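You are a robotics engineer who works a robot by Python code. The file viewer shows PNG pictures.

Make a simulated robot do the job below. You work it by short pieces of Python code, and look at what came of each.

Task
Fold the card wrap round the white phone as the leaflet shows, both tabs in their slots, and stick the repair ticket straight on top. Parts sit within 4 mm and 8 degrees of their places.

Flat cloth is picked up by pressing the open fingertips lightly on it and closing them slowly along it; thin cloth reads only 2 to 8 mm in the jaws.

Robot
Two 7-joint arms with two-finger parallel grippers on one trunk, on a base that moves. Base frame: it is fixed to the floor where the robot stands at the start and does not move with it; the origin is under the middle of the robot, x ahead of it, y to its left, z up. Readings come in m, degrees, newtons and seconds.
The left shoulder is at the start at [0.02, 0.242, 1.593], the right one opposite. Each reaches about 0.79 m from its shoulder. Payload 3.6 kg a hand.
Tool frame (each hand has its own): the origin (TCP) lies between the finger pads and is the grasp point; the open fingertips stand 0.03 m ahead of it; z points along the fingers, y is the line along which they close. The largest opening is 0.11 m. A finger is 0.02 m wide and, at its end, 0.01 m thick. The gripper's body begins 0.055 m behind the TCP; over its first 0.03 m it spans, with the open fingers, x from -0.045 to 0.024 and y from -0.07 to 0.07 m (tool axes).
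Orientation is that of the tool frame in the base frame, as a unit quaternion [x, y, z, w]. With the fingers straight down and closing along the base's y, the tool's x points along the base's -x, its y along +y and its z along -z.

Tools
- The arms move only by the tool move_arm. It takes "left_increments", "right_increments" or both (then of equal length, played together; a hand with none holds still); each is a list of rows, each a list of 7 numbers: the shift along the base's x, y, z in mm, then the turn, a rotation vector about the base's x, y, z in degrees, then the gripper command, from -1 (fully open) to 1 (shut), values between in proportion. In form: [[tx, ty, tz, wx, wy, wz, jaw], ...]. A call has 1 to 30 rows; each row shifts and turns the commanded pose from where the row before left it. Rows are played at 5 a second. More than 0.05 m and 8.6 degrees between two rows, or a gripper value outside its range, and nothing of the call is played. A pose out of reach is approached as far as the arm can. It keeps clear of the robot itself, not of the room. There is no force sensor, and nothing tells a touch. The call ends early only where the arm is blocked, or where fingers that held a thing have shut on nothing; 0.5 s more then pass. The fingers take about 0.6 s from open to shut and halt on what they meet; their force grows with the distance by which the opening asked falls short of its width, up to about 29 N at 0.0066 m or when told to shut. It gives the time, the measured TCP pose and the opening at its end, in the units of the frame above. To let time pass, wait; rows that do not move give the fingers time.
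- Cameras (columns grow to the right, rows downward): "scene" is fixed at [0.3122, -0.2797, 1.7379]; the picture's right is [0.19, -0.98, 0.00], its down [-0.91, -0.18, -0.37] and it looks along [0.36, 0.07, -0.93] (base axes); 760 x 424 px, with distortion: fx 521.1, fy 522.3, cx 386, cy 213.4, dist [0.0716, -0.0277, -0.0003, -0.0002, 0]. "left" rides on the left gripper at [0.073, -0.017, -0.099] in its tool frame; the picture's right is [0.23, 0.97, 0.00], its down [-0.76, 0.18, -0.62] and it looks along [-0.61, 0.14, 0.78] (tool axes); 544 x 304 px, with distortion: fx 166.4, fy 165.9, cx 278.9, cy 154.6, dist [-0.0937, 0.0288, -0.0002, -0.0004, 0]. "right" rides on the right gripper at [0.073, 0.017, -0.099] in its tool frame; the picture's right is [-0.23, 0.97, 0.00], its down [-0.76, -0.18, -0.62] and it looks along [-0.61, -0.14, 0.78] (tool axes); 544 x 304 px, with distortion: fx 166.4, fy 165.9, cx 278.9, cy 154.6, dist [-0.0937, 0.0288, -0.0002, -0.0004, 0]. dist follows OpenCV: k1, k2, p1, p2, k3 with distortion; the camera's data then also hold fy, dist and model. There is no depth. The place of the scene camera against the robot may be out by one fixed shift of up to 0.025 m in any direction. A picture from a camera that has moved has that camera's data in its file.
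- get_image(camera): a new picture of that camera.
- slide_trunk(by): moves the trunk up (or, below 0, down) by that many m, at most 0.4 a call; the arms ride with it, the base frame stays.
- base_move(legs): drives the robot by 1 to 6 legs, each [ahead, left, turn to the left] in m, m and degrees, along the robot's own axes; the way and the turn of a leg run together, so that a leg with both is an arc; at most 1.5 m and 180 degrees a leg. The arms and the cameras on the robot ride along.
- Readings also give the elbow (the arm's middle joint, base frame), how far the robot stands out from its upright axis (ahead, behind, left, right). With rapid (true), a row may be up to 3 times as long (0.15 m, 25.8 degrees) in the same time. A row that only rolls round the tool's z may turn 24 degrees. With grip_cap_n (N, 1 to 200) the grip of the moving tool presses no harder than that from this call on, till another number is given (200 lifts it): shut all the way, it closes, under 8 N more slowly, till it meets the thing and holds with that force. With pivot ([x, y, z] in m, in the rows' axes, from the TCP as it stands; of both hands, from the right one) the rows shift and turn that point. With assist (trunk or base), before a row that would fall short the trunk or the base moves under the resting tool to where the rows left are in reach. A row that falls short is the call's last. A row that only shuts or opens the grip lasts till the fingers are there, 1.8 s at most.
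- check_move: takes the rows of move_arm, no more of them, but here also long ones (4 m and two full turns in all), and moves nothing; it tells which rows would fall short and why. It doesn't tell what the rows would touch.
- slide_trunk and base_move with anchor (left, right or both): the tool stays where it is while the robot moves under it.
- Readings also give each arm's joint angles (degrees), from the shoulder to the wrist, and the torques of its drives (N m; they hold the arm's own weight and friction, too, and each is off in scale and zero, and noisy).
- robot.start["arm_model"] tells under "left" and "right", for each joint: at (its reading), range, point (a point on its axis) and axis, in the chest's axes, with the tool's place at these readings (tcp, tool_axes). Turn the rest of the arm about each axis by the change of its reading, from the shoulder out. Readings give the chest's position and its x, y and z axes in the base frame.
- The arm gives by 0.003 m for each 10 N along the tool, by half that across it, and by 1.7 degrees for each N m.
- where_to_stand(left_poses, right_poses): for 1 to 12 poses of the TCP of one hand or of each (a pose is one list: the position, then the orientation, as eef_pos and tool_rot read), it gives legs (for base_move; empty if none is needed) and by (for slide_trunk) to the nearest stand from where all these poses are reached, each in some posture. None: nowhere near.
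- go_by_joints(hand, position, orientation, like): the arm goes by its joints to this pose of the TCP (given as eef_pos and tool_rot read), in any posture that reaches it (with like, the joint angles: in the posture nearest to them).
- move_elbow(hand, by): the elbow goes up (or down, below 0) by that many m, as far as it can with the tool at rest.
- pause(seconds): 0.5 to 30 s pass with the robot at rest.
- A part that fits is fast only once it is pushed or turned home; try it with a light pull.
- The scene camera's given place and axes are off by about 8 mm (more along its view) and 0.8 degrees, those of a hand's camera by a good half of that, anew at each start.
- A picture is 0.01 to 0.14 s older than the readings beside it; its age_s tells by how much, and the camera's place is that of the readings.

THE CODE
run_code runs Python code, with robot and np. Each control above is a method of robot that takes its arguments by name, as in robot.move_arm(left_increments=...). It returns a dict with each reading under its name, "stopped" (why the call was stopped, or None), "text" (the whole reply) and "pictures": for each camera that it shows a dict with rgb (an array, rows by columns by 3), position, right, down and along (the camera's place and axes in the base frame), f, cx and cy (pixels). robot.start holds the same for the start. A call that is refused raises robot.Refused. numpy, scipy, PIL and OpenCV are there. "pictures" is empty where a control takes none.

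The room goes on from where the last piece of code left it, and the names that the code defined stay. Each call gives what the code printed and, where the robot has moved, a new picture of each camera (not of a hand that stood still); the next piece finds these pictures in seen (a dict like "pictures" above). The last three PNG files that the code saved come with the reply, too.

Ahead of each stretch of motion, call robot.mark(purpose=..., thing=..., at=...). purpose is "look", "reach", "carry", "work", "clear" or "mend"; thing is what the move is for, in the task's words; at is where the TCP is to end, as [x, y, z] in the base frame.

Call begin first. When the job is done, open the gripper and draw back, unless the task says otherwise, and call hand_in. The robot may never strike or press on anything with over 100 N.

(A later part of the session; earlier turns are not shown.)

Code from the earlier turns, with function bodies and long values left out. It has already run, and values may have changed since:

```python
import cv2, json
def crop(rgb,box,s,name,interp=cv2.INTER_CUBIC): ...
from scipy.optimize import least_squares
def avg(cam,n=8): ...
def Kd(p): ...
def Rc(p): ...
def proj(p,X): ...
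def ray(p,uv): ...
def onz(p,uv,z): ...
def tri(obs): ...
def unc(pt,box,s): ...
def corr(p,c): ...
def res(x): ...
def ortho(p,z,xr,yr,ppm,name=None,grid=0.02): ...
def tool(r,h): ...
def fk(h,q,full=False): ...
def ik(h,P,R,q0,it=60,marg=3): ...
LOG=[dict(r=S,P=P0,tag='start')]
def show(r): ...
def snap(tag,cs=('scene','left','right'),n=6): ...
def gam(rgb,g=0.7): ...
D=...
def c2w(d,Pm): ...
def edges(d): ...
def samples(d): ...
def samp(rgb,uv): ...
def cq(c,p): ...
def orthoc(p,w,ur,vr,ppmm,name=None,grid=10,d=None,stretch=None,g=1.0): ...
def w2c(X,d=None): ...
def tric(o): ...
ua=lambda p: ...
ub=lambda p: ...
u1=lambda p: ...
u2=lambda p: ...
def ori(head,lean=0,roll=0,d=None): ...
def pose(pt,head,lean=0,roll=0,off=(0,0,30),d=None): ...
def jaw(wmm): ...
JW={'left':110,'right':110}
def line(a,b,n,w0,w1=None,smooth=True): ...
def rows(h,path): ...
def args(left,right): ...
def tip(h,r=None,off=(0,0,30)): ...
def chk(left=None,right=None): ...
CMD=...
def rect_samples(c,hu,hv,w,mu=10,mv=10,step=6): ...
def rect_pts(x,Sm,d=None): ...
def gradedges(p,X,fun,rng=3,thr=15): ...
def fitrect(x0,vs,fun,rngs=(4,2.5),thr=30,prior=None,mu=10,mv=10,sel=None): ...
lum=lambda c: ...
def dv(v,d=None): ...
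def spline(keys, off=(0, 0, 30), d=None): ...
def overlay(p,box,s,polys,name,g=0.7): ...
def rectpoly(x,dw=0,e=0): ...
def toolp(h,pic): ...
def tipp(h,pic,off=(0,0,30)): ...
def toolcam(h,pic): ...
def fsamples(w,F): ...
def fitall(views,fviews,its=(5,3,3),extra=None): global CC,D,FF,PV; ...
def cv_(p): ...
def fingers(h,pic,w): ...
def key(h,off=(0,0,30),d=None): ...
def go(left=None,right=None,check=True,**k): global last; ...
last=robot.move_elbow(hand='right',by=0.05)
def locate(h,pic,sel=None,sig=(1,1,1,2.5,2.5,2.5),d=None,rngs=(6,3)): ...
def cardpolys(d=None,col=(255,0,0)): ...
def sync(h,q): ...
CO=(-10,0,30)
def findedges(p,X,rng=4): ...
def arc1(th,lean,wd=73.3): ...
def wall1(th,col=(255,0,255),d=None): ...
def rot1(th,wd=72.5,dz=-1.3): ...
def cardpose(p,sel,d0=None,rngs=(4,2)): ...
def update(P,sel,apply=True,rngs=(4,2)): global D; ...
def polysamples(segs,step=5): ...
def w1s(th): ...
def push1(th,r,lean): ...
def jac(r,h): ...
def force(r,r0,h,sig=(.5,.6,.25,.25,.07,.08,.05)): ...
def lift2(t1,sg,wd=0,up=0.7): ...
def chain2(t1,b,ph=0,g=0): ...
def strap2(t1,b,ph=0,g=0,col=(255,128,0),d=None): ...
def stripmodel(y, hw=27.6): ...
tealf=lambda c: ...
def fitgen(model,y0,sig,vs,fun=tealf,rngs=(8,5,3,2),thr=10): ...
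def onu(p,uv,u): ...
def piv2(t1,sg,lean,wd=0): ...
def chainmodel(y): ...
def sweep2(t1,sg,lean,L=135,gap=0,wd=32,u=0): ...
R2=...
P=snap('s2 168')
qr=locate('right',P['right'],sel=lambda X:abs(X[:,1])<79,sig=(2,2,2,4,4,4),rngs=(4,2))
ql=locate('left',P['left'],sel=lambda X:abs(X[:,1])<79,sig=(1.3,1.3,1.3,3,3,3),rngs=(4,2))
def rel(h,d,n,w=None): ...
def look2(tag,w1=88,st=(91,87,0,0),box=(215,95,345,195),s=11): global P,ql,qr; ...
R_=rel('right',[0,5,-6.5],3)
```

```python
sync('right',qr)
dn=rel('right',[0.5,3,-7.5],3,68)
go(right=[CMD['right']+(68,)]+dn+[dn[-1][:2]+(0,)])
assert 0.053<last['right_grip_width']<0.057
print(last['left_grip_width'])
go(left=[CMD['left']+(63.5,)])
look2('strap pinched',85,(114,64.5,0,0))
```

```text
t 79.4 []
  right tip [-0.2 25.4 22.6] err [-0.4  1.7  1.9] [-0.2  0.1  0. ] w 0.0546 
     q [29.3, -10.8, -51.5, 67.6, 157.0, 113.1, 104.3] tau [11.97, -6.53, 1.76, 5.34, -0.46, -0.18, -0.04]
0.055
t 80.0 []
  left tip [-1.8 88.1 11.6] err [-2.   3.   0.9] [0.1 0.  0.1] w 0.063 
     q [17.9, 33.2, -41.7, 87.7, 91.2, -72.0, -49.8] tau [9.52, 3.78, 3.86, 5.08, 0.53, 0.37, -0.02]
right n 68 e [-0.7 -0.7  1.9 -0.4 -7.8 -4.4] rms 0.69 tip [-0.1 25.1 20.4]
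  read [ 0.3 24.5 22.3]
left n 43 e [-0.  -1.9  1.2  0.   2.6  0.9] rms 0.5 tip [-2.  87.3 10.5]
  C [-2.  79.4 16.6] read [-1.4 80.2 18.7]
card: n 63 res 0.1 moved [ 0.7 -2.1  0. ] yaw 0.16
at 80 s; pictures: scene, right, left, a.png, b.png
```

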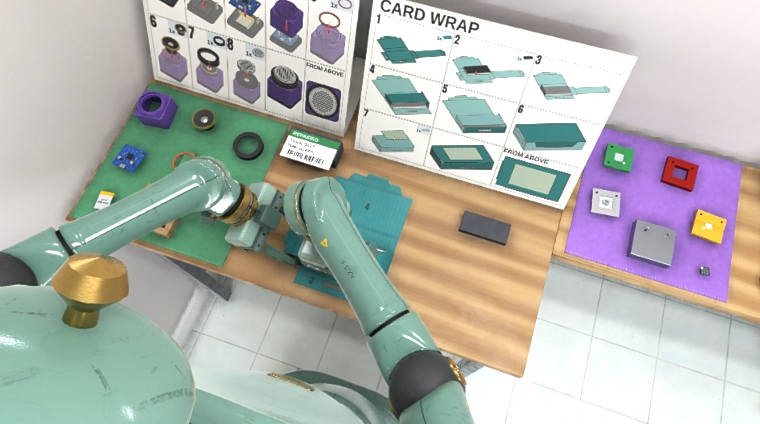

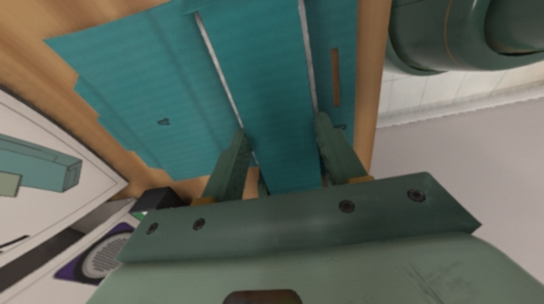

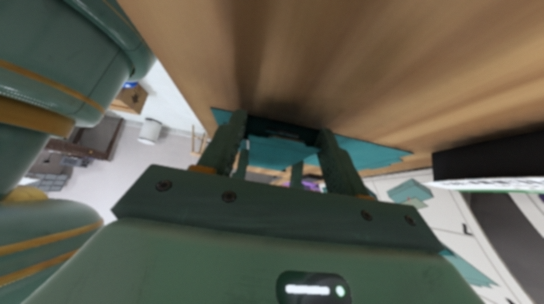

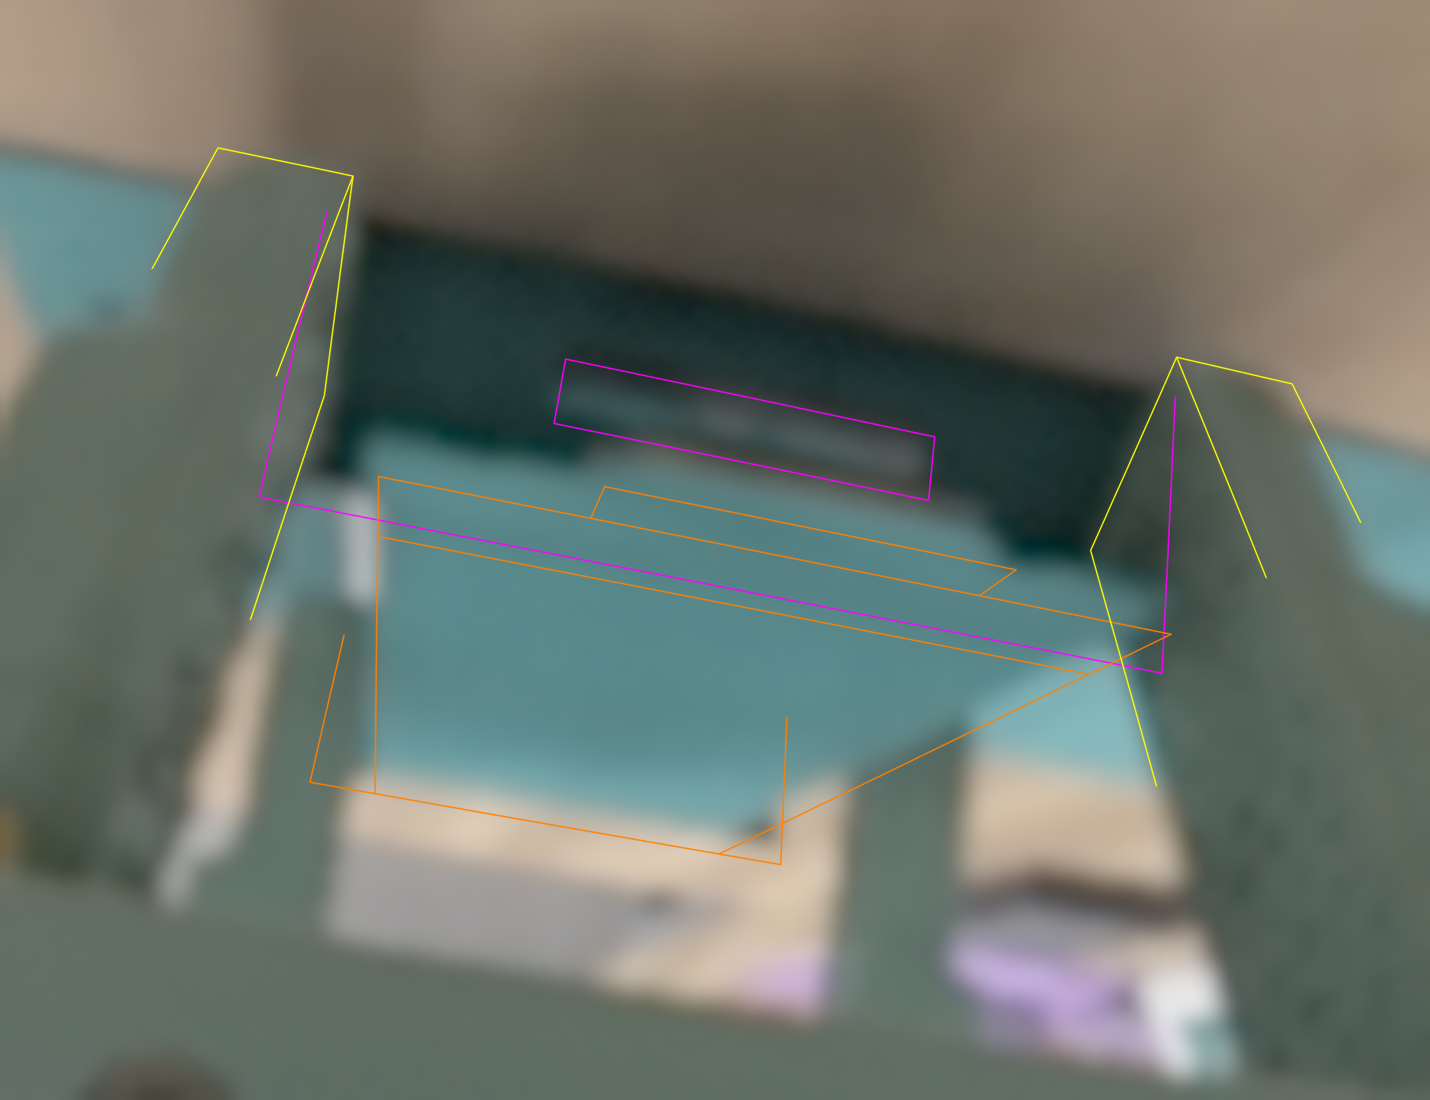

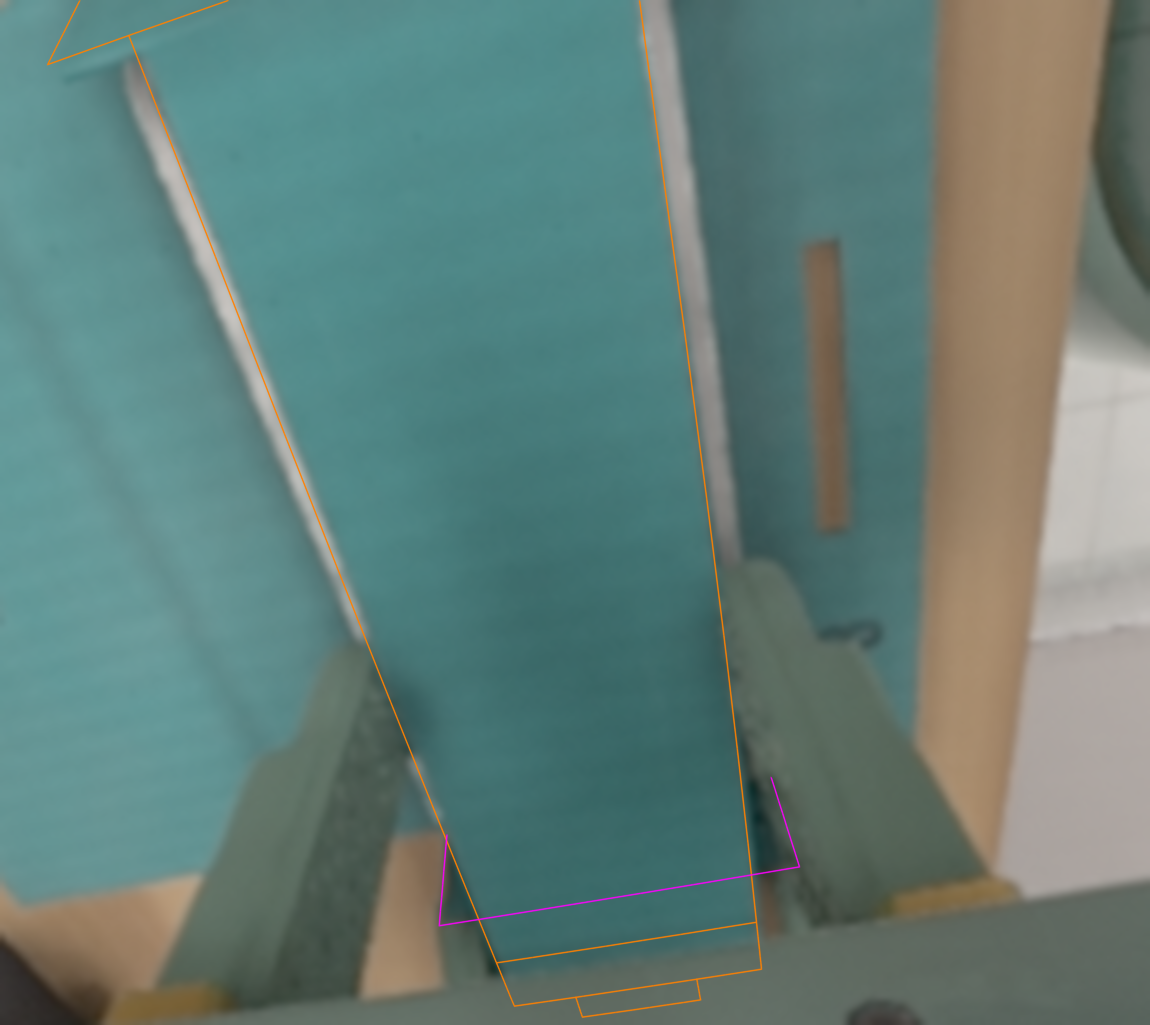

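```python
update(P,lambda X:(abs(X[:,1])<79))
qr=locate('right',P['right'],sel=lambda X:abs(X[:,1])<79,sig=(2,2,2,4,4,4),rngs=(5,3,2))
ql=locate('left',P['left'],sel=lambda X:abs(X[:,1])<79,sig=(1.3,1.3,1.3,3,3,3),rngs=(4,2)); print(tipp('left',ql,CO))
def pair(p,a,b,wid):
    # two image points of an edge along u with known length -> (u mid, v, w)
    s=least_squares(lambda y:np.r_[proj(p,c2w(D,[y[0]-wid/2,y[1],y[2]]))-a,proj(p,c2w(D,[y[0]+wid/2,y[1],y[2]]))-b],[0,80,20]); return s.x.round(1),s.fun.round(1)
pl=cq('left',ql); U=lambda p:unc(p,(215,95),11)
print('wall2 corner',onu(cq('right',qr),unc((58,82),(170,0),5),37.8))
print('lip end',pair(pl,U((360,425)),U((1152,594)),55))
crop(gam(P['left']['rgb'],.45),(235,105,335,175),14,'a.png',cv2.INTER_LANCZOS4)
def prof(p,pts):
    return samp(p['rgb'],proj(p,c2w(D,pts))).round().astype(int)
ws=np.arange(-4,30,1.); 
for tag in('s2 178','s2 168','w1 85'):
    l=[l for l in LOG if l['tag']==tag][0]
print(np.c_[ws,prof(pl,np.c_[0*ws-3,0*ws+79.5,ws])].T)
a=fitrect([0.3,0,0,10,31.7,69.2],[cq('scene',[l for l in LOG if l['tag']=='s2 behind'][0]['P']['scene'])],lum,rngs=(3,2),prior=[9,9,9,.01,9,.01])
```

```text
card: n 63 res 0.1 moved [ 0.7 -2.1  0. ] yaw 0.16
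right n 68 e [ -2.8  -1.8   1.1  -0.5 -10.9   0.4] rms 0.74 tip [-0.1 25.2 20.3]
left n 43 e [ 0.9 -1.1  2.5 -0.2  0.8  2.6] rms 0.54 tip [-1.6 87.9 10.7]
[-1.6081 79.98   16.8397]
wall2 corner [ 37.8    -64.6025  25.3607]
lip end (array([ -1.4, 106.8,  28.3]), array([-0.1,  0.4,  0.1, -0.4]))
[[-4. -3. -2. -1.  0.  1.  2.  3.  4.  5.  6.  7.  8.  9. 10. 11. 12. 13. 14. 15. 16. 17. 18. 19. 20. 21. 22. 23. 24. 25. 26. 27. 28. 29.]
 [25. 23. 20. 16.  9.  4.  2.  2.  2.  3.  4.  5.  7. 11. 15. 19. 21. 16. 16. 23. 30. 33. 33. 30. 28. 28. 29. 29. 30. 29. 29. 30. 30. 30.]
 [22. 20. 19. 16.  9.  6.  6.  8.  8. 10. 11. 11. 12. 14. 19. 25. 28. 24. 21. 26. 39. 52. 61. 64. 64. 65. 67. 67. 67. 67. 68. 71. 72. 73.]
 [17. 15. 14. 12.  7.  5.  5.  7.  8. 10. 10. 11. 11. 14. 19. 25. 28. 23. 18. 23. 35. 50. 61. 65. 66. 67. 69. 69. 69. 69. 71. 73. 75. 75.]]
[43] med 0.04000000000000001 [-0.23  1.94 -0.46 10.   31.35 69.2 ]
at 80 s; pictures: a.png
```

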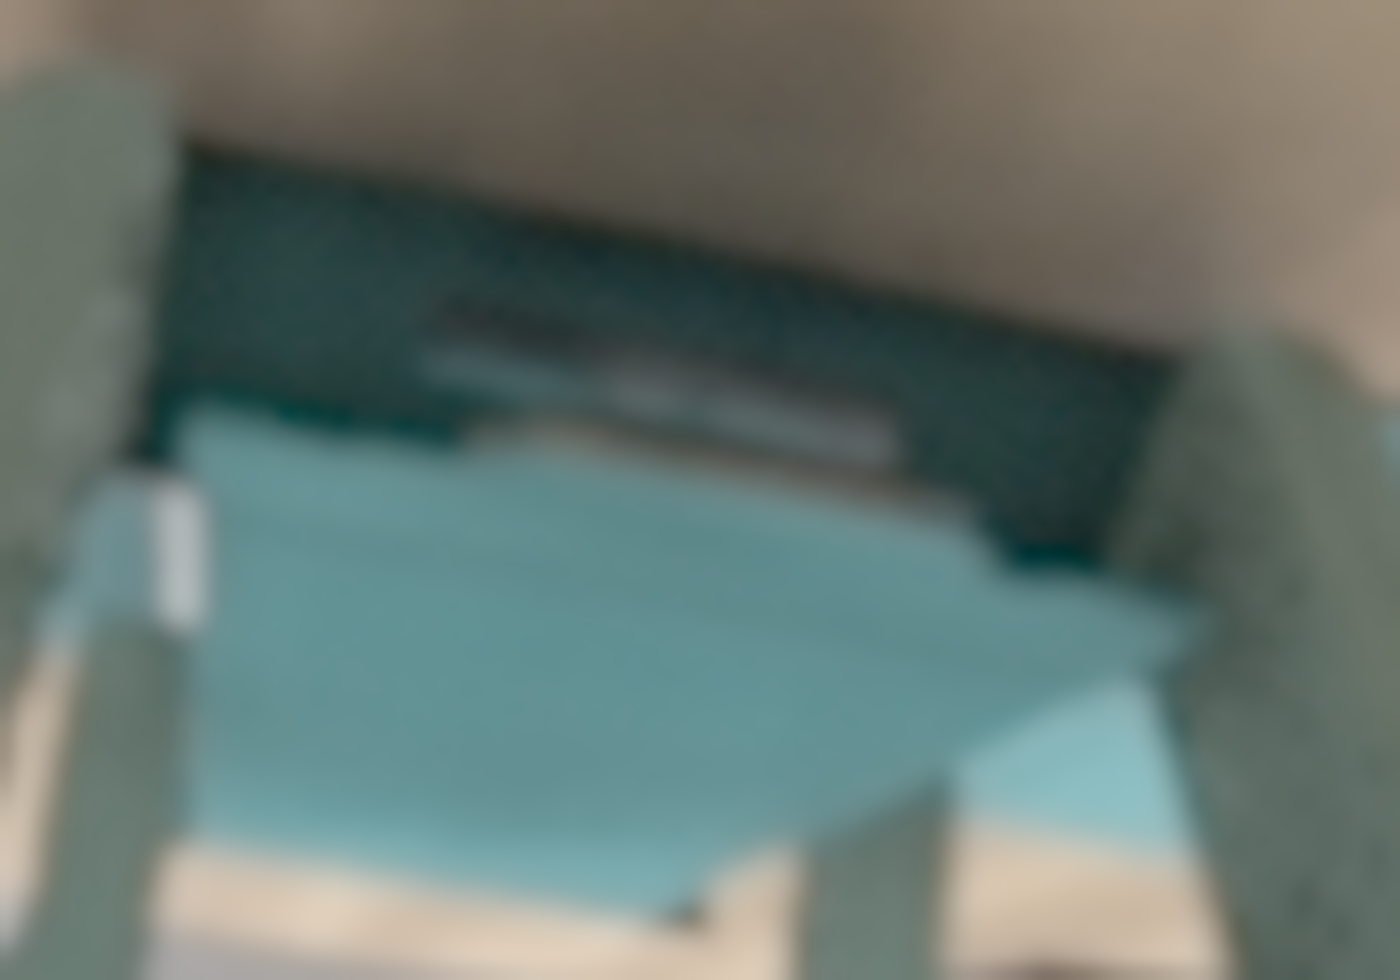

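```python
sync('right',qr); sync('left',ql)
PO_=(0,0,23.4); k=key('right',PO_); print(np.round(k,1))
robot.mark(purpose='work',thing='card wrap flap 2',at=pose((0,13,26.5),-90,0,off=PO_)[0].tolist())
go(right=spline([k,(3,k[1],k[2]-6.5,k[3]+1.5,k[4],-0.9,0,0),(5,k[1],k[2]-7.2,k[3]-1.0,k[4],-1.9,0,0),(8,k[1],k[2]-11.5,k[3]-0.8,k[4],-2.0,0,0)],PO_))
def look2(tag,w1=88,st=(91,87,0,0),box=(215,95,345,195),s=11):
    global P,ql,qr
    P=snap(tag)
    update(P,lambda X:(abs(X[:,1])<79))
    qr=locate('right',P['right'],sel=lambda X:abs(X[:,1])<79,sig=(2,2,2,4,4,4),rngs=(5,3,2)); print('  read',tipp('right',P['right']).round(1))
    ql=locate('left',P['left'],sel=lambda X:abs(X[:,1])<79,sig=(1.3,1.3,1.3,3,3,3),rngs=(4,2)); print('  C',tipp('left',ql,CO).round(1),'read',tipp('left',P['left'],CO).round(1))
    overlay(cq('left',ql),box,s,wall1(w1)+strap2(*st)[1:]+fingers('left',ql,last['left_grip_width']*1000),'a.png',0.5)
look2('strap on wall',90,(94,87,0,0))
print(force(last,LOG[-2]['r'],'right'))
overlay(cq('right',qr),(150,0,400,205),4,strap2(94,87)+wall1(90)[:1],'b.png',.6)
```

```text
[  0.   -0.1  25.2  26.9 -90.3   0.    0.    0. ]
t 81.8 []
  right tip [-1.  15.5 21.9] err [-0.7  2.1  2.3] [0.1 0.2 0. ] w 0.0546 
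     q [29.6, -9.8, -52.2, 68.3, 155.7, 115.3, 103.5] tau [10.22, -6.14, 1.32, 5.21, -0.13, 0.25, -0.03]
card: n 64 res 0.1 moved [ 0.6 -3.4  0. ] yaw 0.21
right n 69 e [ -2.1  -0.8   0.2  -0.5 -10.4  -1.1] rms 0.68 tip [-0.1 15.5 20.2]
  read [-0.5 16.2 20.8]
left n 44 e [ 1.  -1.1  2.3  0.   0.6  3.1] rms 0.56 tip [-1.1 89.4 10.8]
  C [-1.1 81.5 16.9] read [-2.1 83.3 18.7]
(array([-0.9, -1. , -0.3]), array([0.3, 0.5, 0.9]))
at 82 s; pictures: scene, right, a.png, b.png
```

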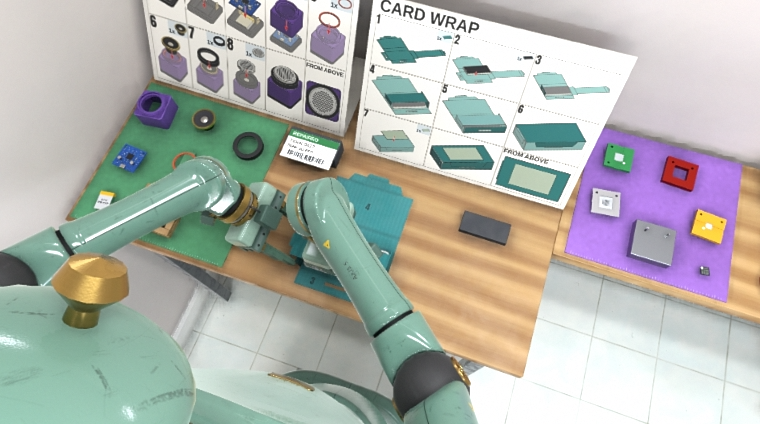

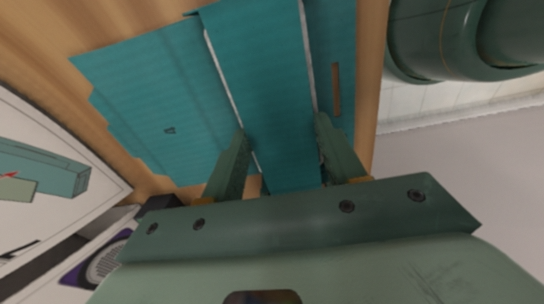

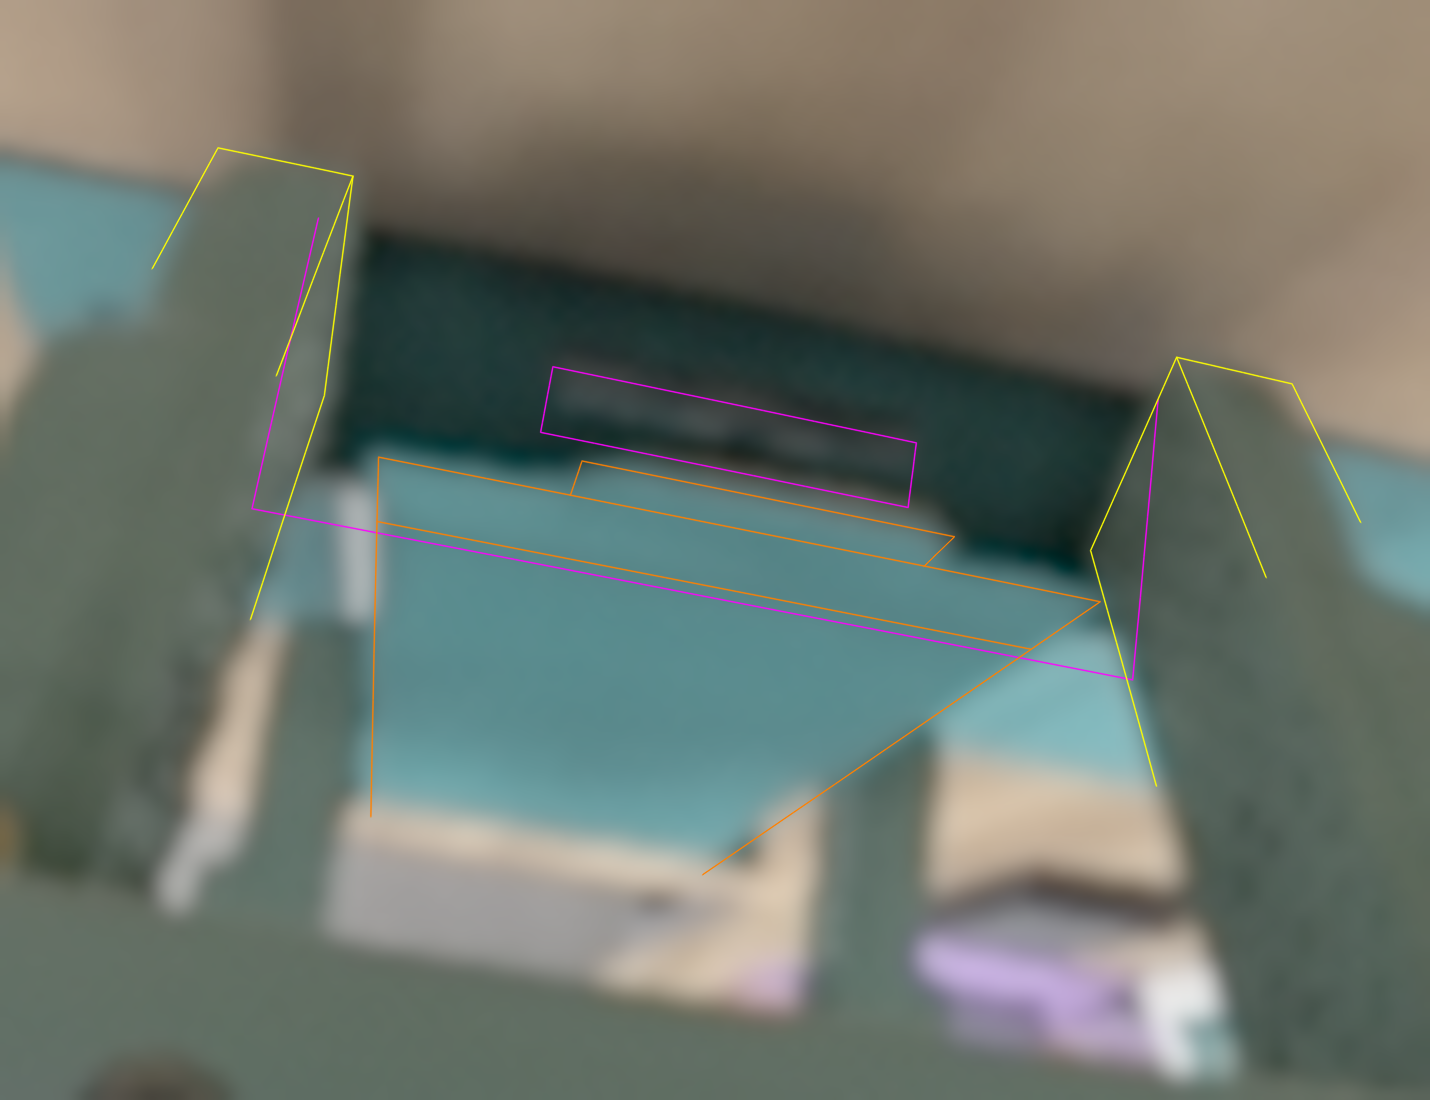

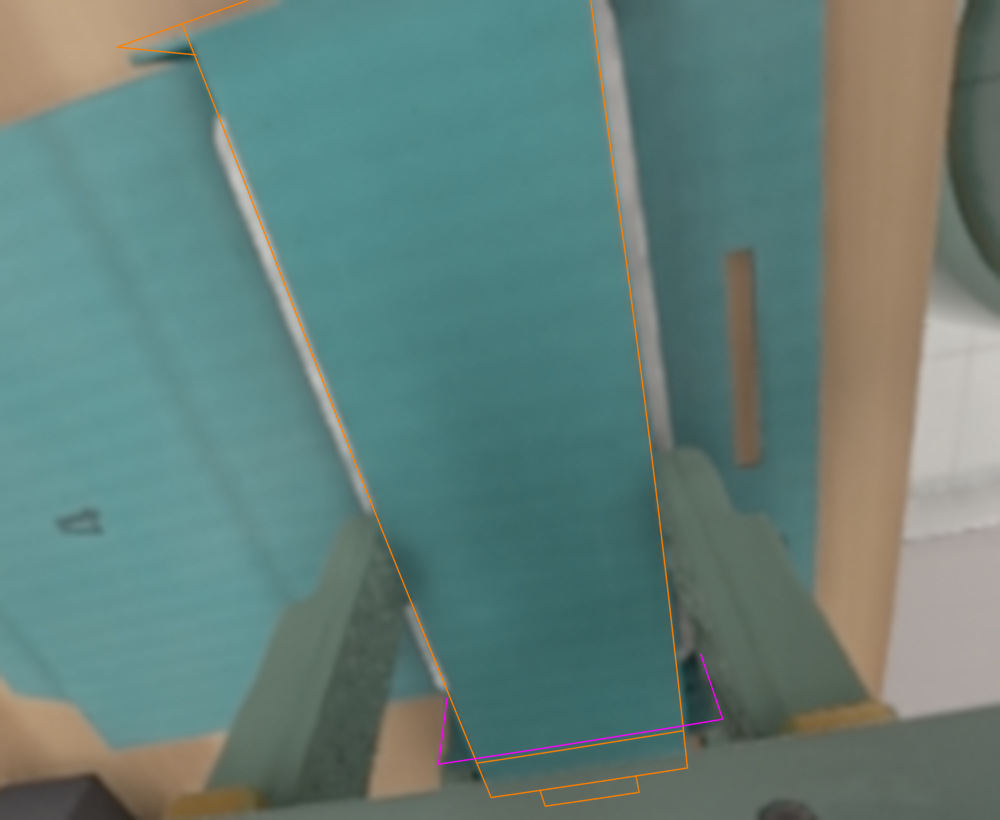

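```python
L_=rel('left',[0.6,-4,0],3)
R_=[CMD['right']+(0,)]*3+rel('right',[0,-0.7,-2.0],2)
go(L_,R_)
look2('strap on wall2',88,(98,83,0,0))
print(force(last,LOG[-2]['r'],'right'))
overlay(cq('right',qr),(250,150,345,200),15,wall1(80,(0,255,0))[:1]+wall1(90)[:1]+wall1(100,(255,255,0))[:1],'b.png',.5)
```

```text
t 83.1 []
  left tip [ 0.1 87.2 11.3] err [0.9 2.  0.7] [ 0.1 -0.1  0.1] w 0.063 
     q [18.4, 32.5, -42.0, 87.2, 90.8, -72.0, -49.4] tau [9.58, 2.21, 3.5, 5.46, 0.6, 0.5, 0.0]
  right tip [-0.7 16.5 21.8] err [-0.6  2.4  4.2] [0.1 0.2 0. ] w 0.0546 
     q [29.6, -9.8, -52.1, 68.3, 155.7, 115.3, 103.5] tau [9.12, -4.6, 1.79, 3.68, -0.4, -0.45, -0.13]
card: n 64 res 0.08 moved [ 0.7 -3.5  0. ] yaw 0.17
right n 69 e [ -2.1  -0.7   0.1  -0.3 -10.2  -1.2] rms 0.68 tip [-0.1 15.2 20.3]
  read [-0.5 15.9 20.9]
left n 44 e [1.  0.1 1.6 2.  0.4 2.9] rms 0.52 tip [-0.1 84.5 10.4]
  C [-0.1 76.6 16.5] read [-1.3 78.  16.7]
(array([ 3.3,  1.6, -7.7]), array([0.3, 0.5, 0.9]))
at 83 s; pictures: scene, left, a.png, b.png
```

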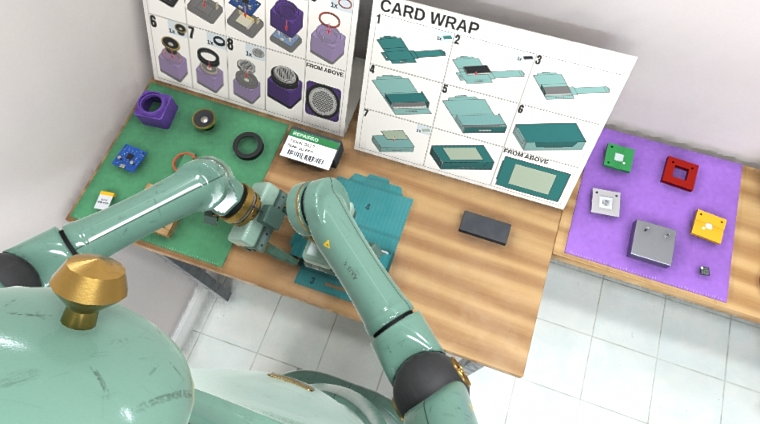

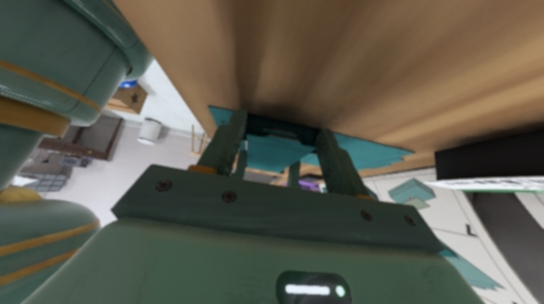

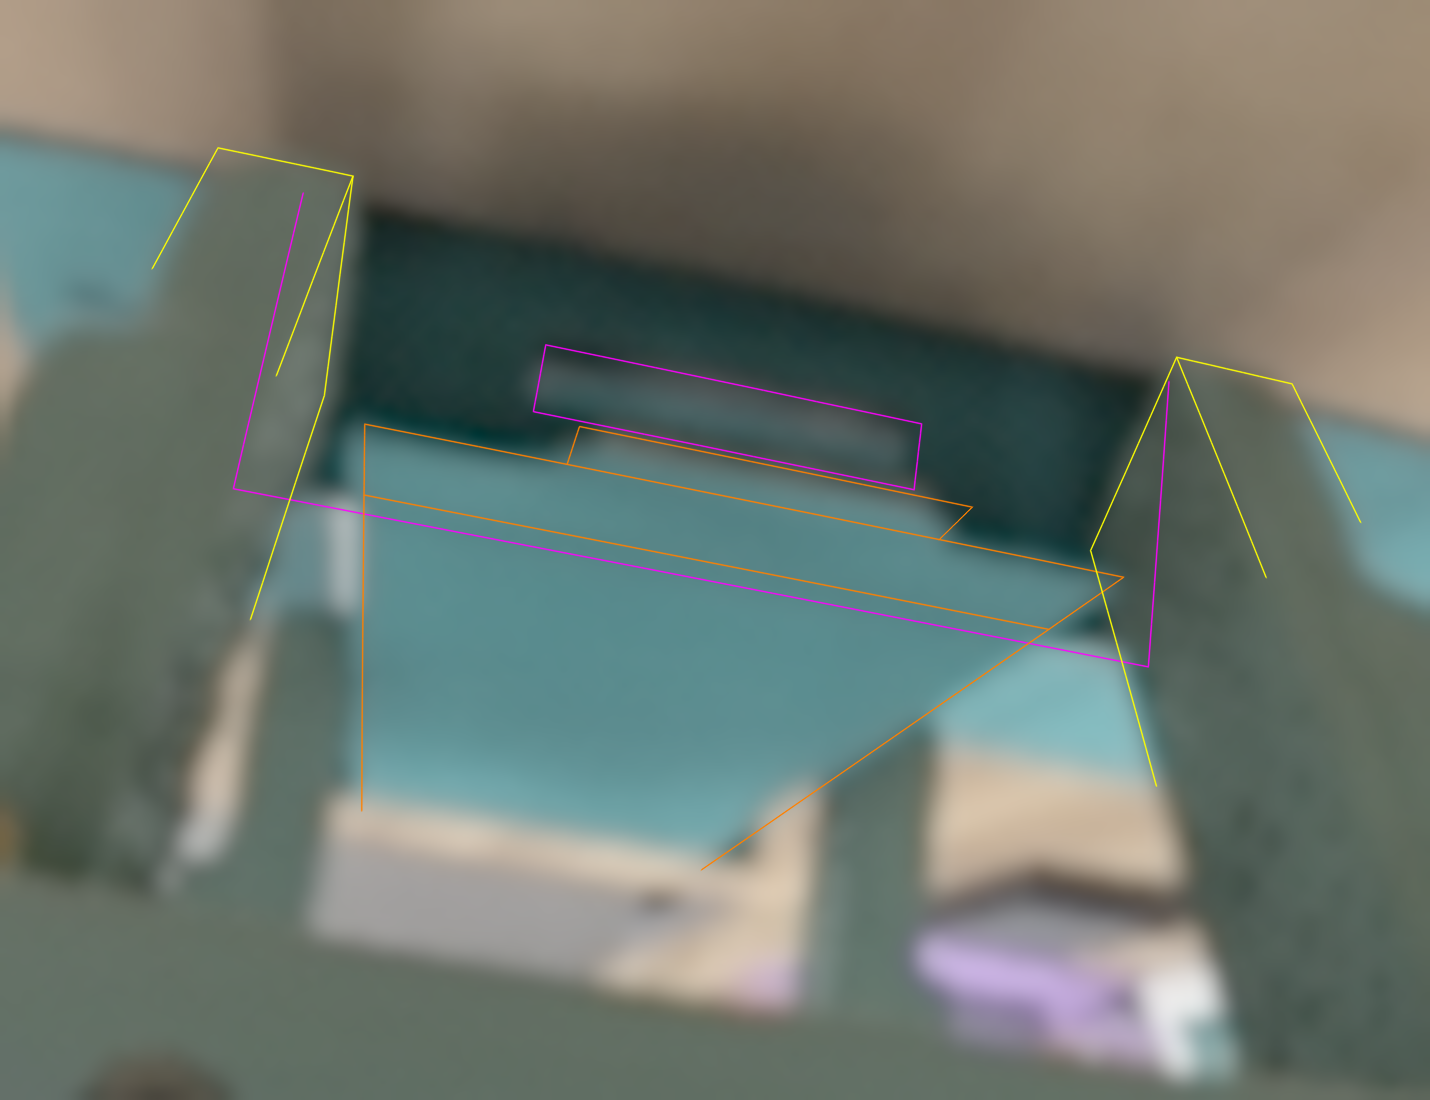

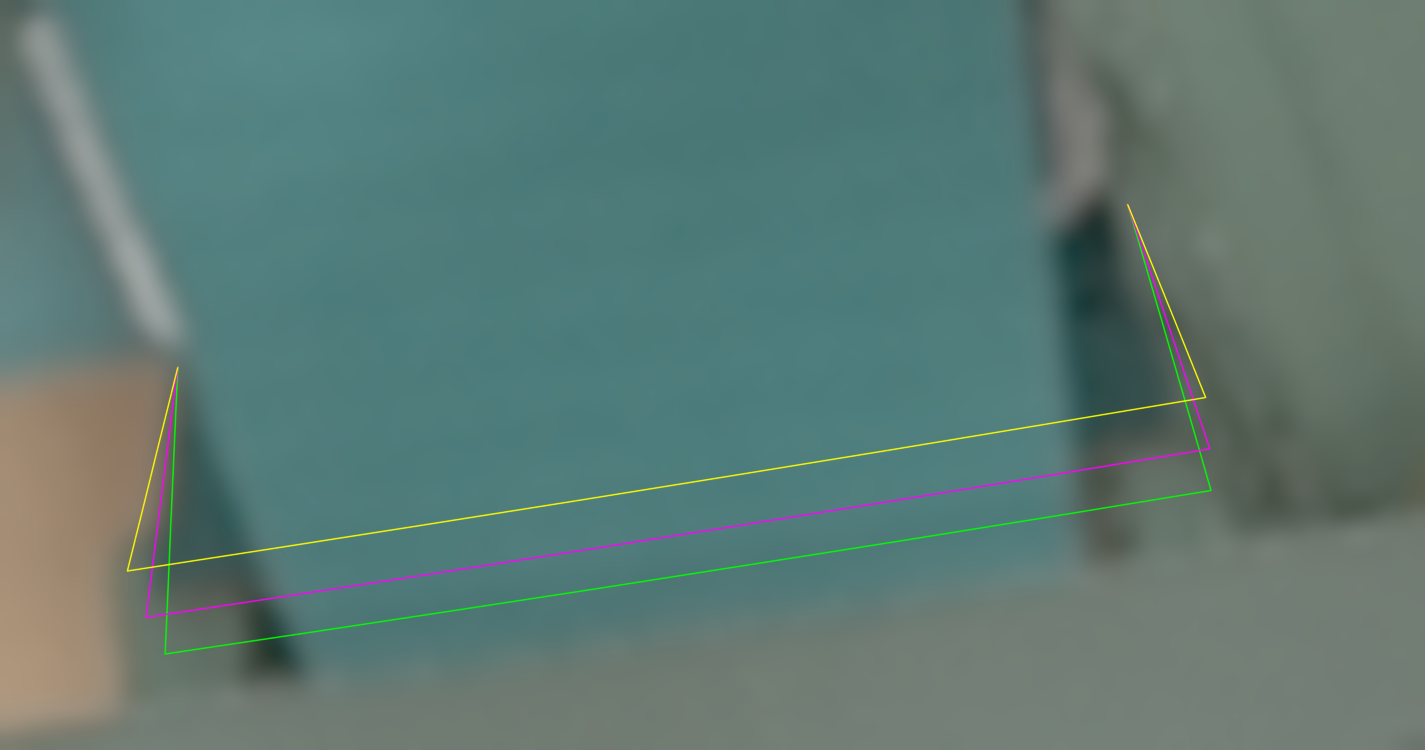

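```python
sync('left',ql)
HL=np.array([81.7,26.2])
def lip1(ph,r=12,gap=0,wd=32,lean=38):
    a=np.radians(ph); n=0.7+gap+max(0,(15.2-r)*np.tan(np.radians(lean-ph)))
    return pose((0.3,HL[0]+r*np.cos(a)+n*np.sin(a),HL[1]-r*np.sin(a)+n*np.cos(a)),90,lean,off=CO)+(wd,)
robot.mark(purpose='work',thing='card wrap tab',at=lip1(90)[0].tolist())
L_=spline([key('left',CO),(2,0.3,86,27,90,38,0,63.5),(4,0.3,94,35,90,38,0,63.5)],CO)
L_+=[L_[-1][:2]+(32,),lip1(0,gap=1),lip1(15),lip1(32),lip1(50)]
go(left=L_)
look2('lip 50',92,(97,84,50,0))
crop(gam(P['left']['rgb'],.45),(235,105,335,175),14,'b.png',cv2.INTER_LANCZOS4)
```

```text
t 85.8 []
  left tip [ -0.3 102.5  13.8] err [-0.8  4.5  2.6] [ 0.2 -0.2  0.2] w 0.0319 
     q [17.8, 34.3, -41.2, 87.4, 92.4, -71.7, -50.8] tau [8.38, 3.42, 3.36, 4.96, 0.31, 0.39, 0.05]
card: n 64 res 0.08 moved [ 0.8 -3.5  0. ] yaw 0.15
right n 69 e [-2.8 -1.2  0.1  1.4 -8.8 -2.5] rms 0.67 tip [-0.1 15.  20.3]
  read [-1.3 16.  21. ]
left n 66 e [ 1.4 -0.6  3.  -1.6 -0.4  2.6] rms 0.61 tip [ 0.7 99.5 12.1]
  C [ 0.8 91.6 18.2] read [-0.9 94.  19.9]
at 86 s; pictures: scene, left, a.png, b.png
```

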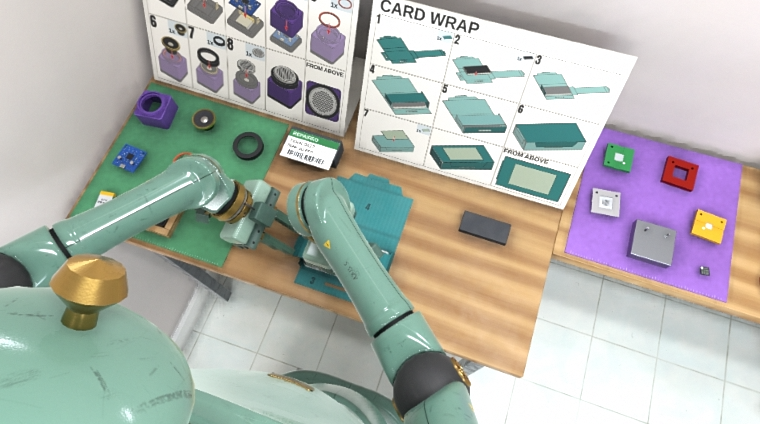

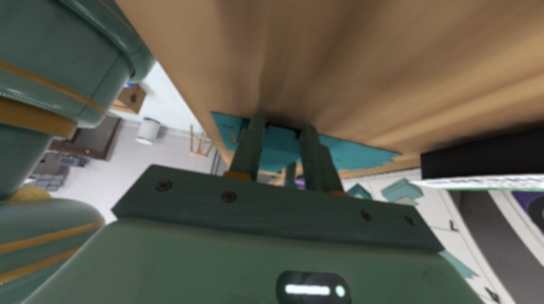

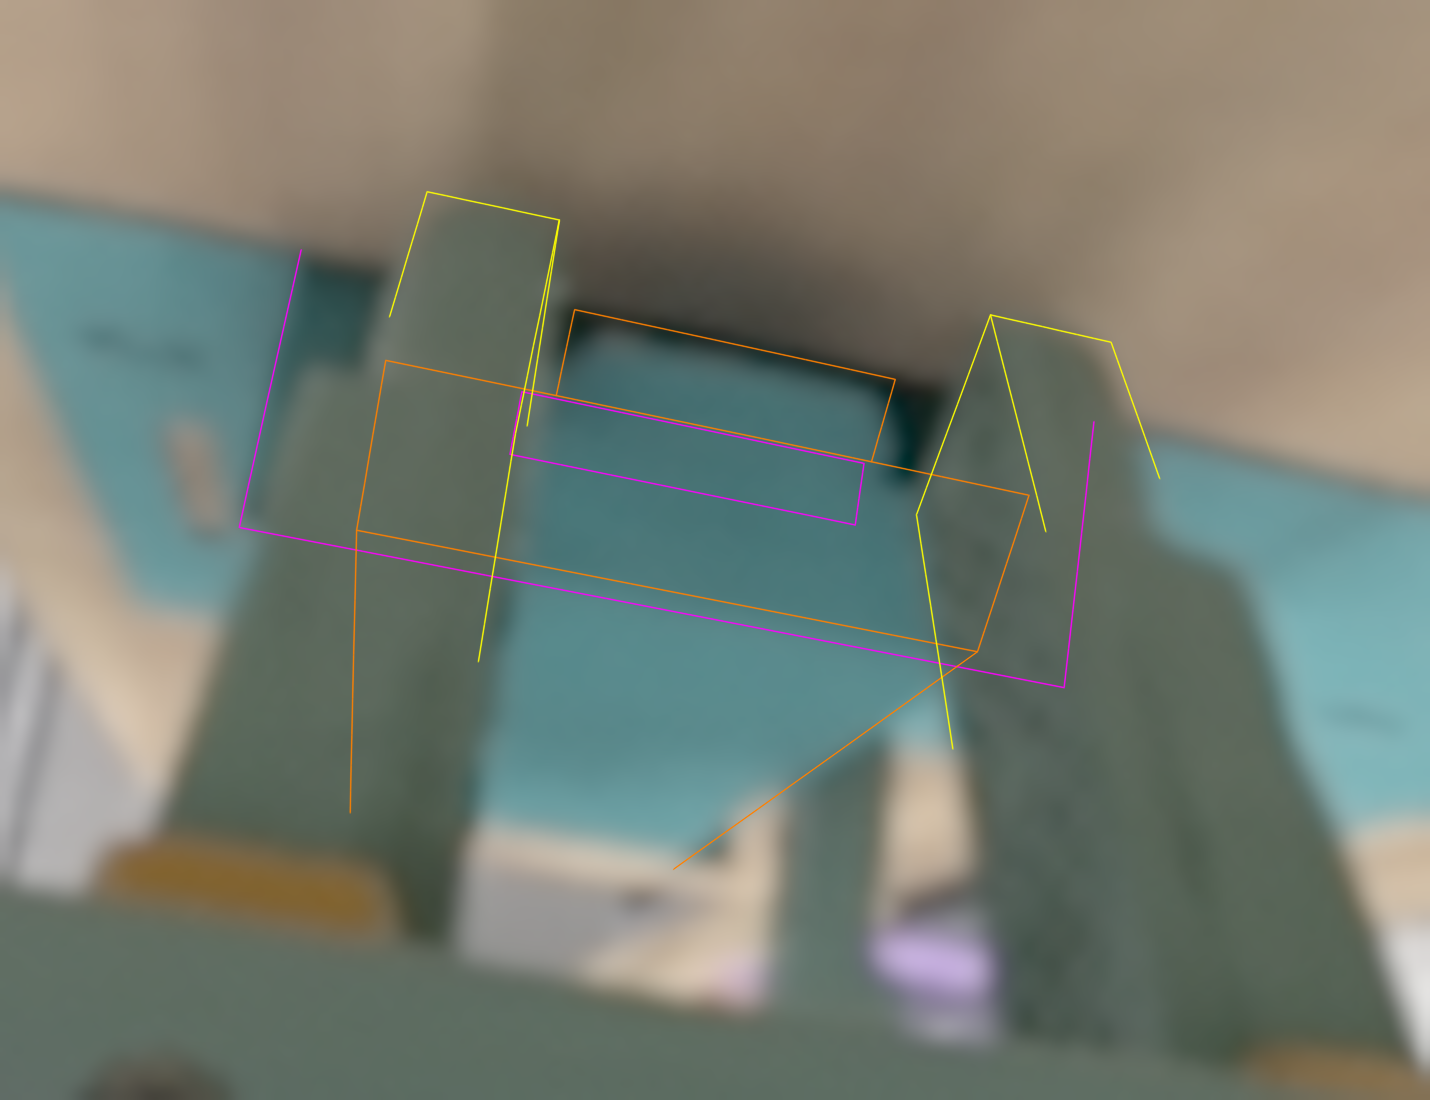

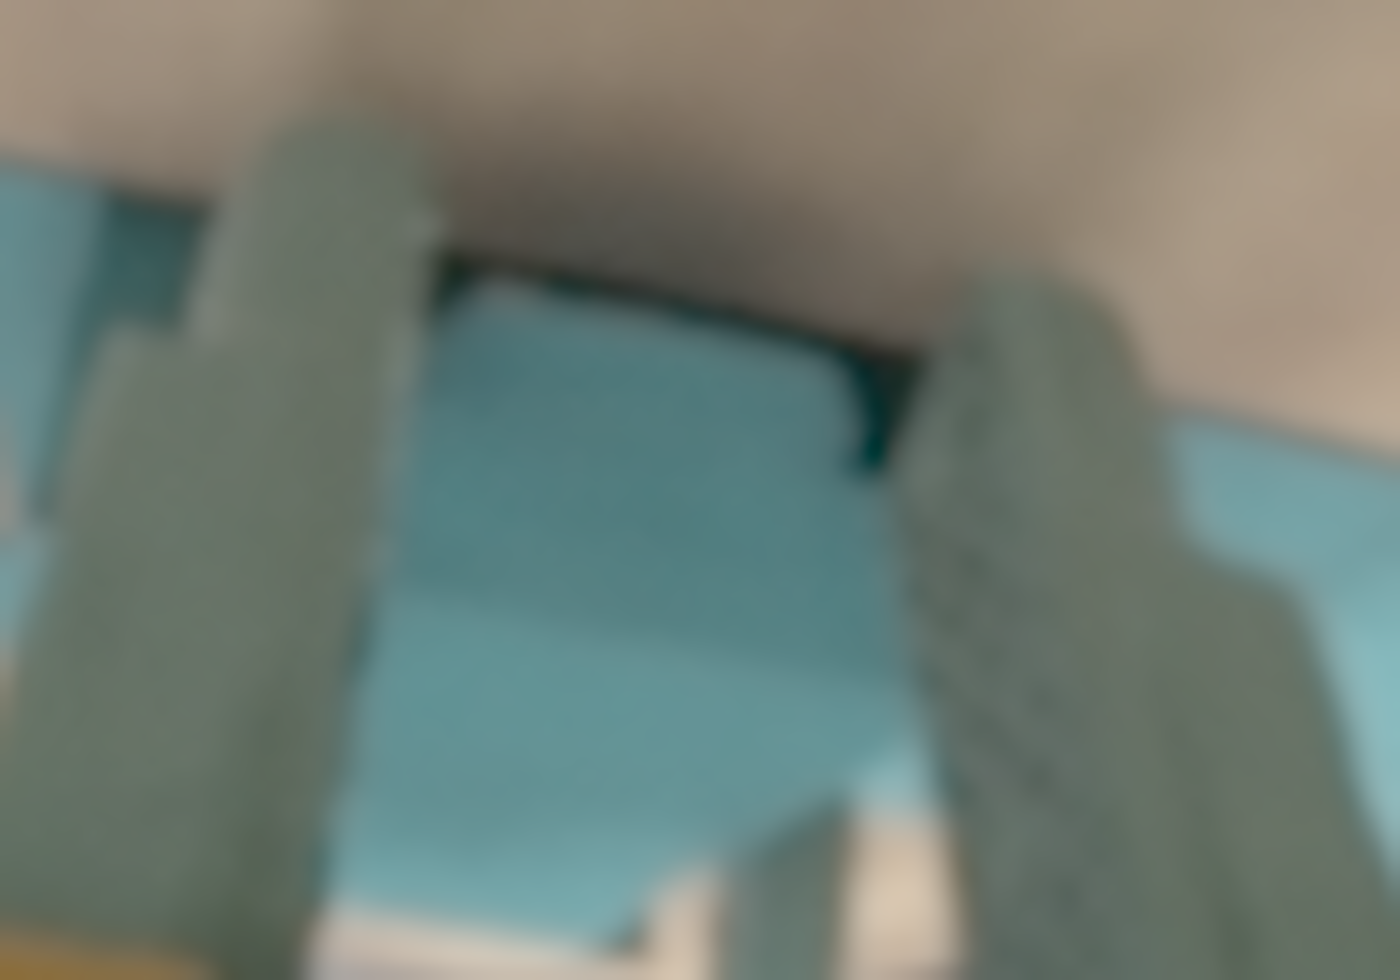

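```python
sync('left',ql)
go(left=[lip1(55,11.8,-.5),lip1(70,11.3,-1),lip1(85,10.8,-1.2),lip1(97,10.5,-1.4)])
look2('lip 97',92,(97,84,96,0))
print(force(last,LOG[-2]['r'],'left'))
crop(gam(P['left']['rgb'],.45),(235,105,335,175),14,'b.png',cv2.INTER_LANCZOS4)
```

```text
t 87.2 []
  left tip [-1.6 90.6 10.5] err [-2.1  2.9  0.9] [ 0.2 -0.3  0.3] w 0.032 
     q [18.0, 32.9, -42.1, 87.3, 90.5, -71.2, -49.6] tau [9.3, 1.83, 3.37, 6.43, 0.88, 0.75, 0.1]
card: n 64 res 0.08 moved [ 0.8 -3.5  0. ] yaw 0.17
right n 69 e [-2.8 -1.2  0.2  1.6 -8.7 -2.5] rms 0.68 tip [-0.1 14.8 20.3]
  read [-1.4 15.8 21. ]
left n 67 e [-0.  -0.8  1.7 -1.2  0.2  2.9] rms 0.51 tip [-0.7 87.4  8.8]
  C [-0.7 79.5 14.9] read [-0.7 80.9 16.3]
(array([-0.2, -2.2,  2.4]), array([0.5, 0.7, 0.8]))
at 87 s; pictures: scene, left, a.png, b.png
```

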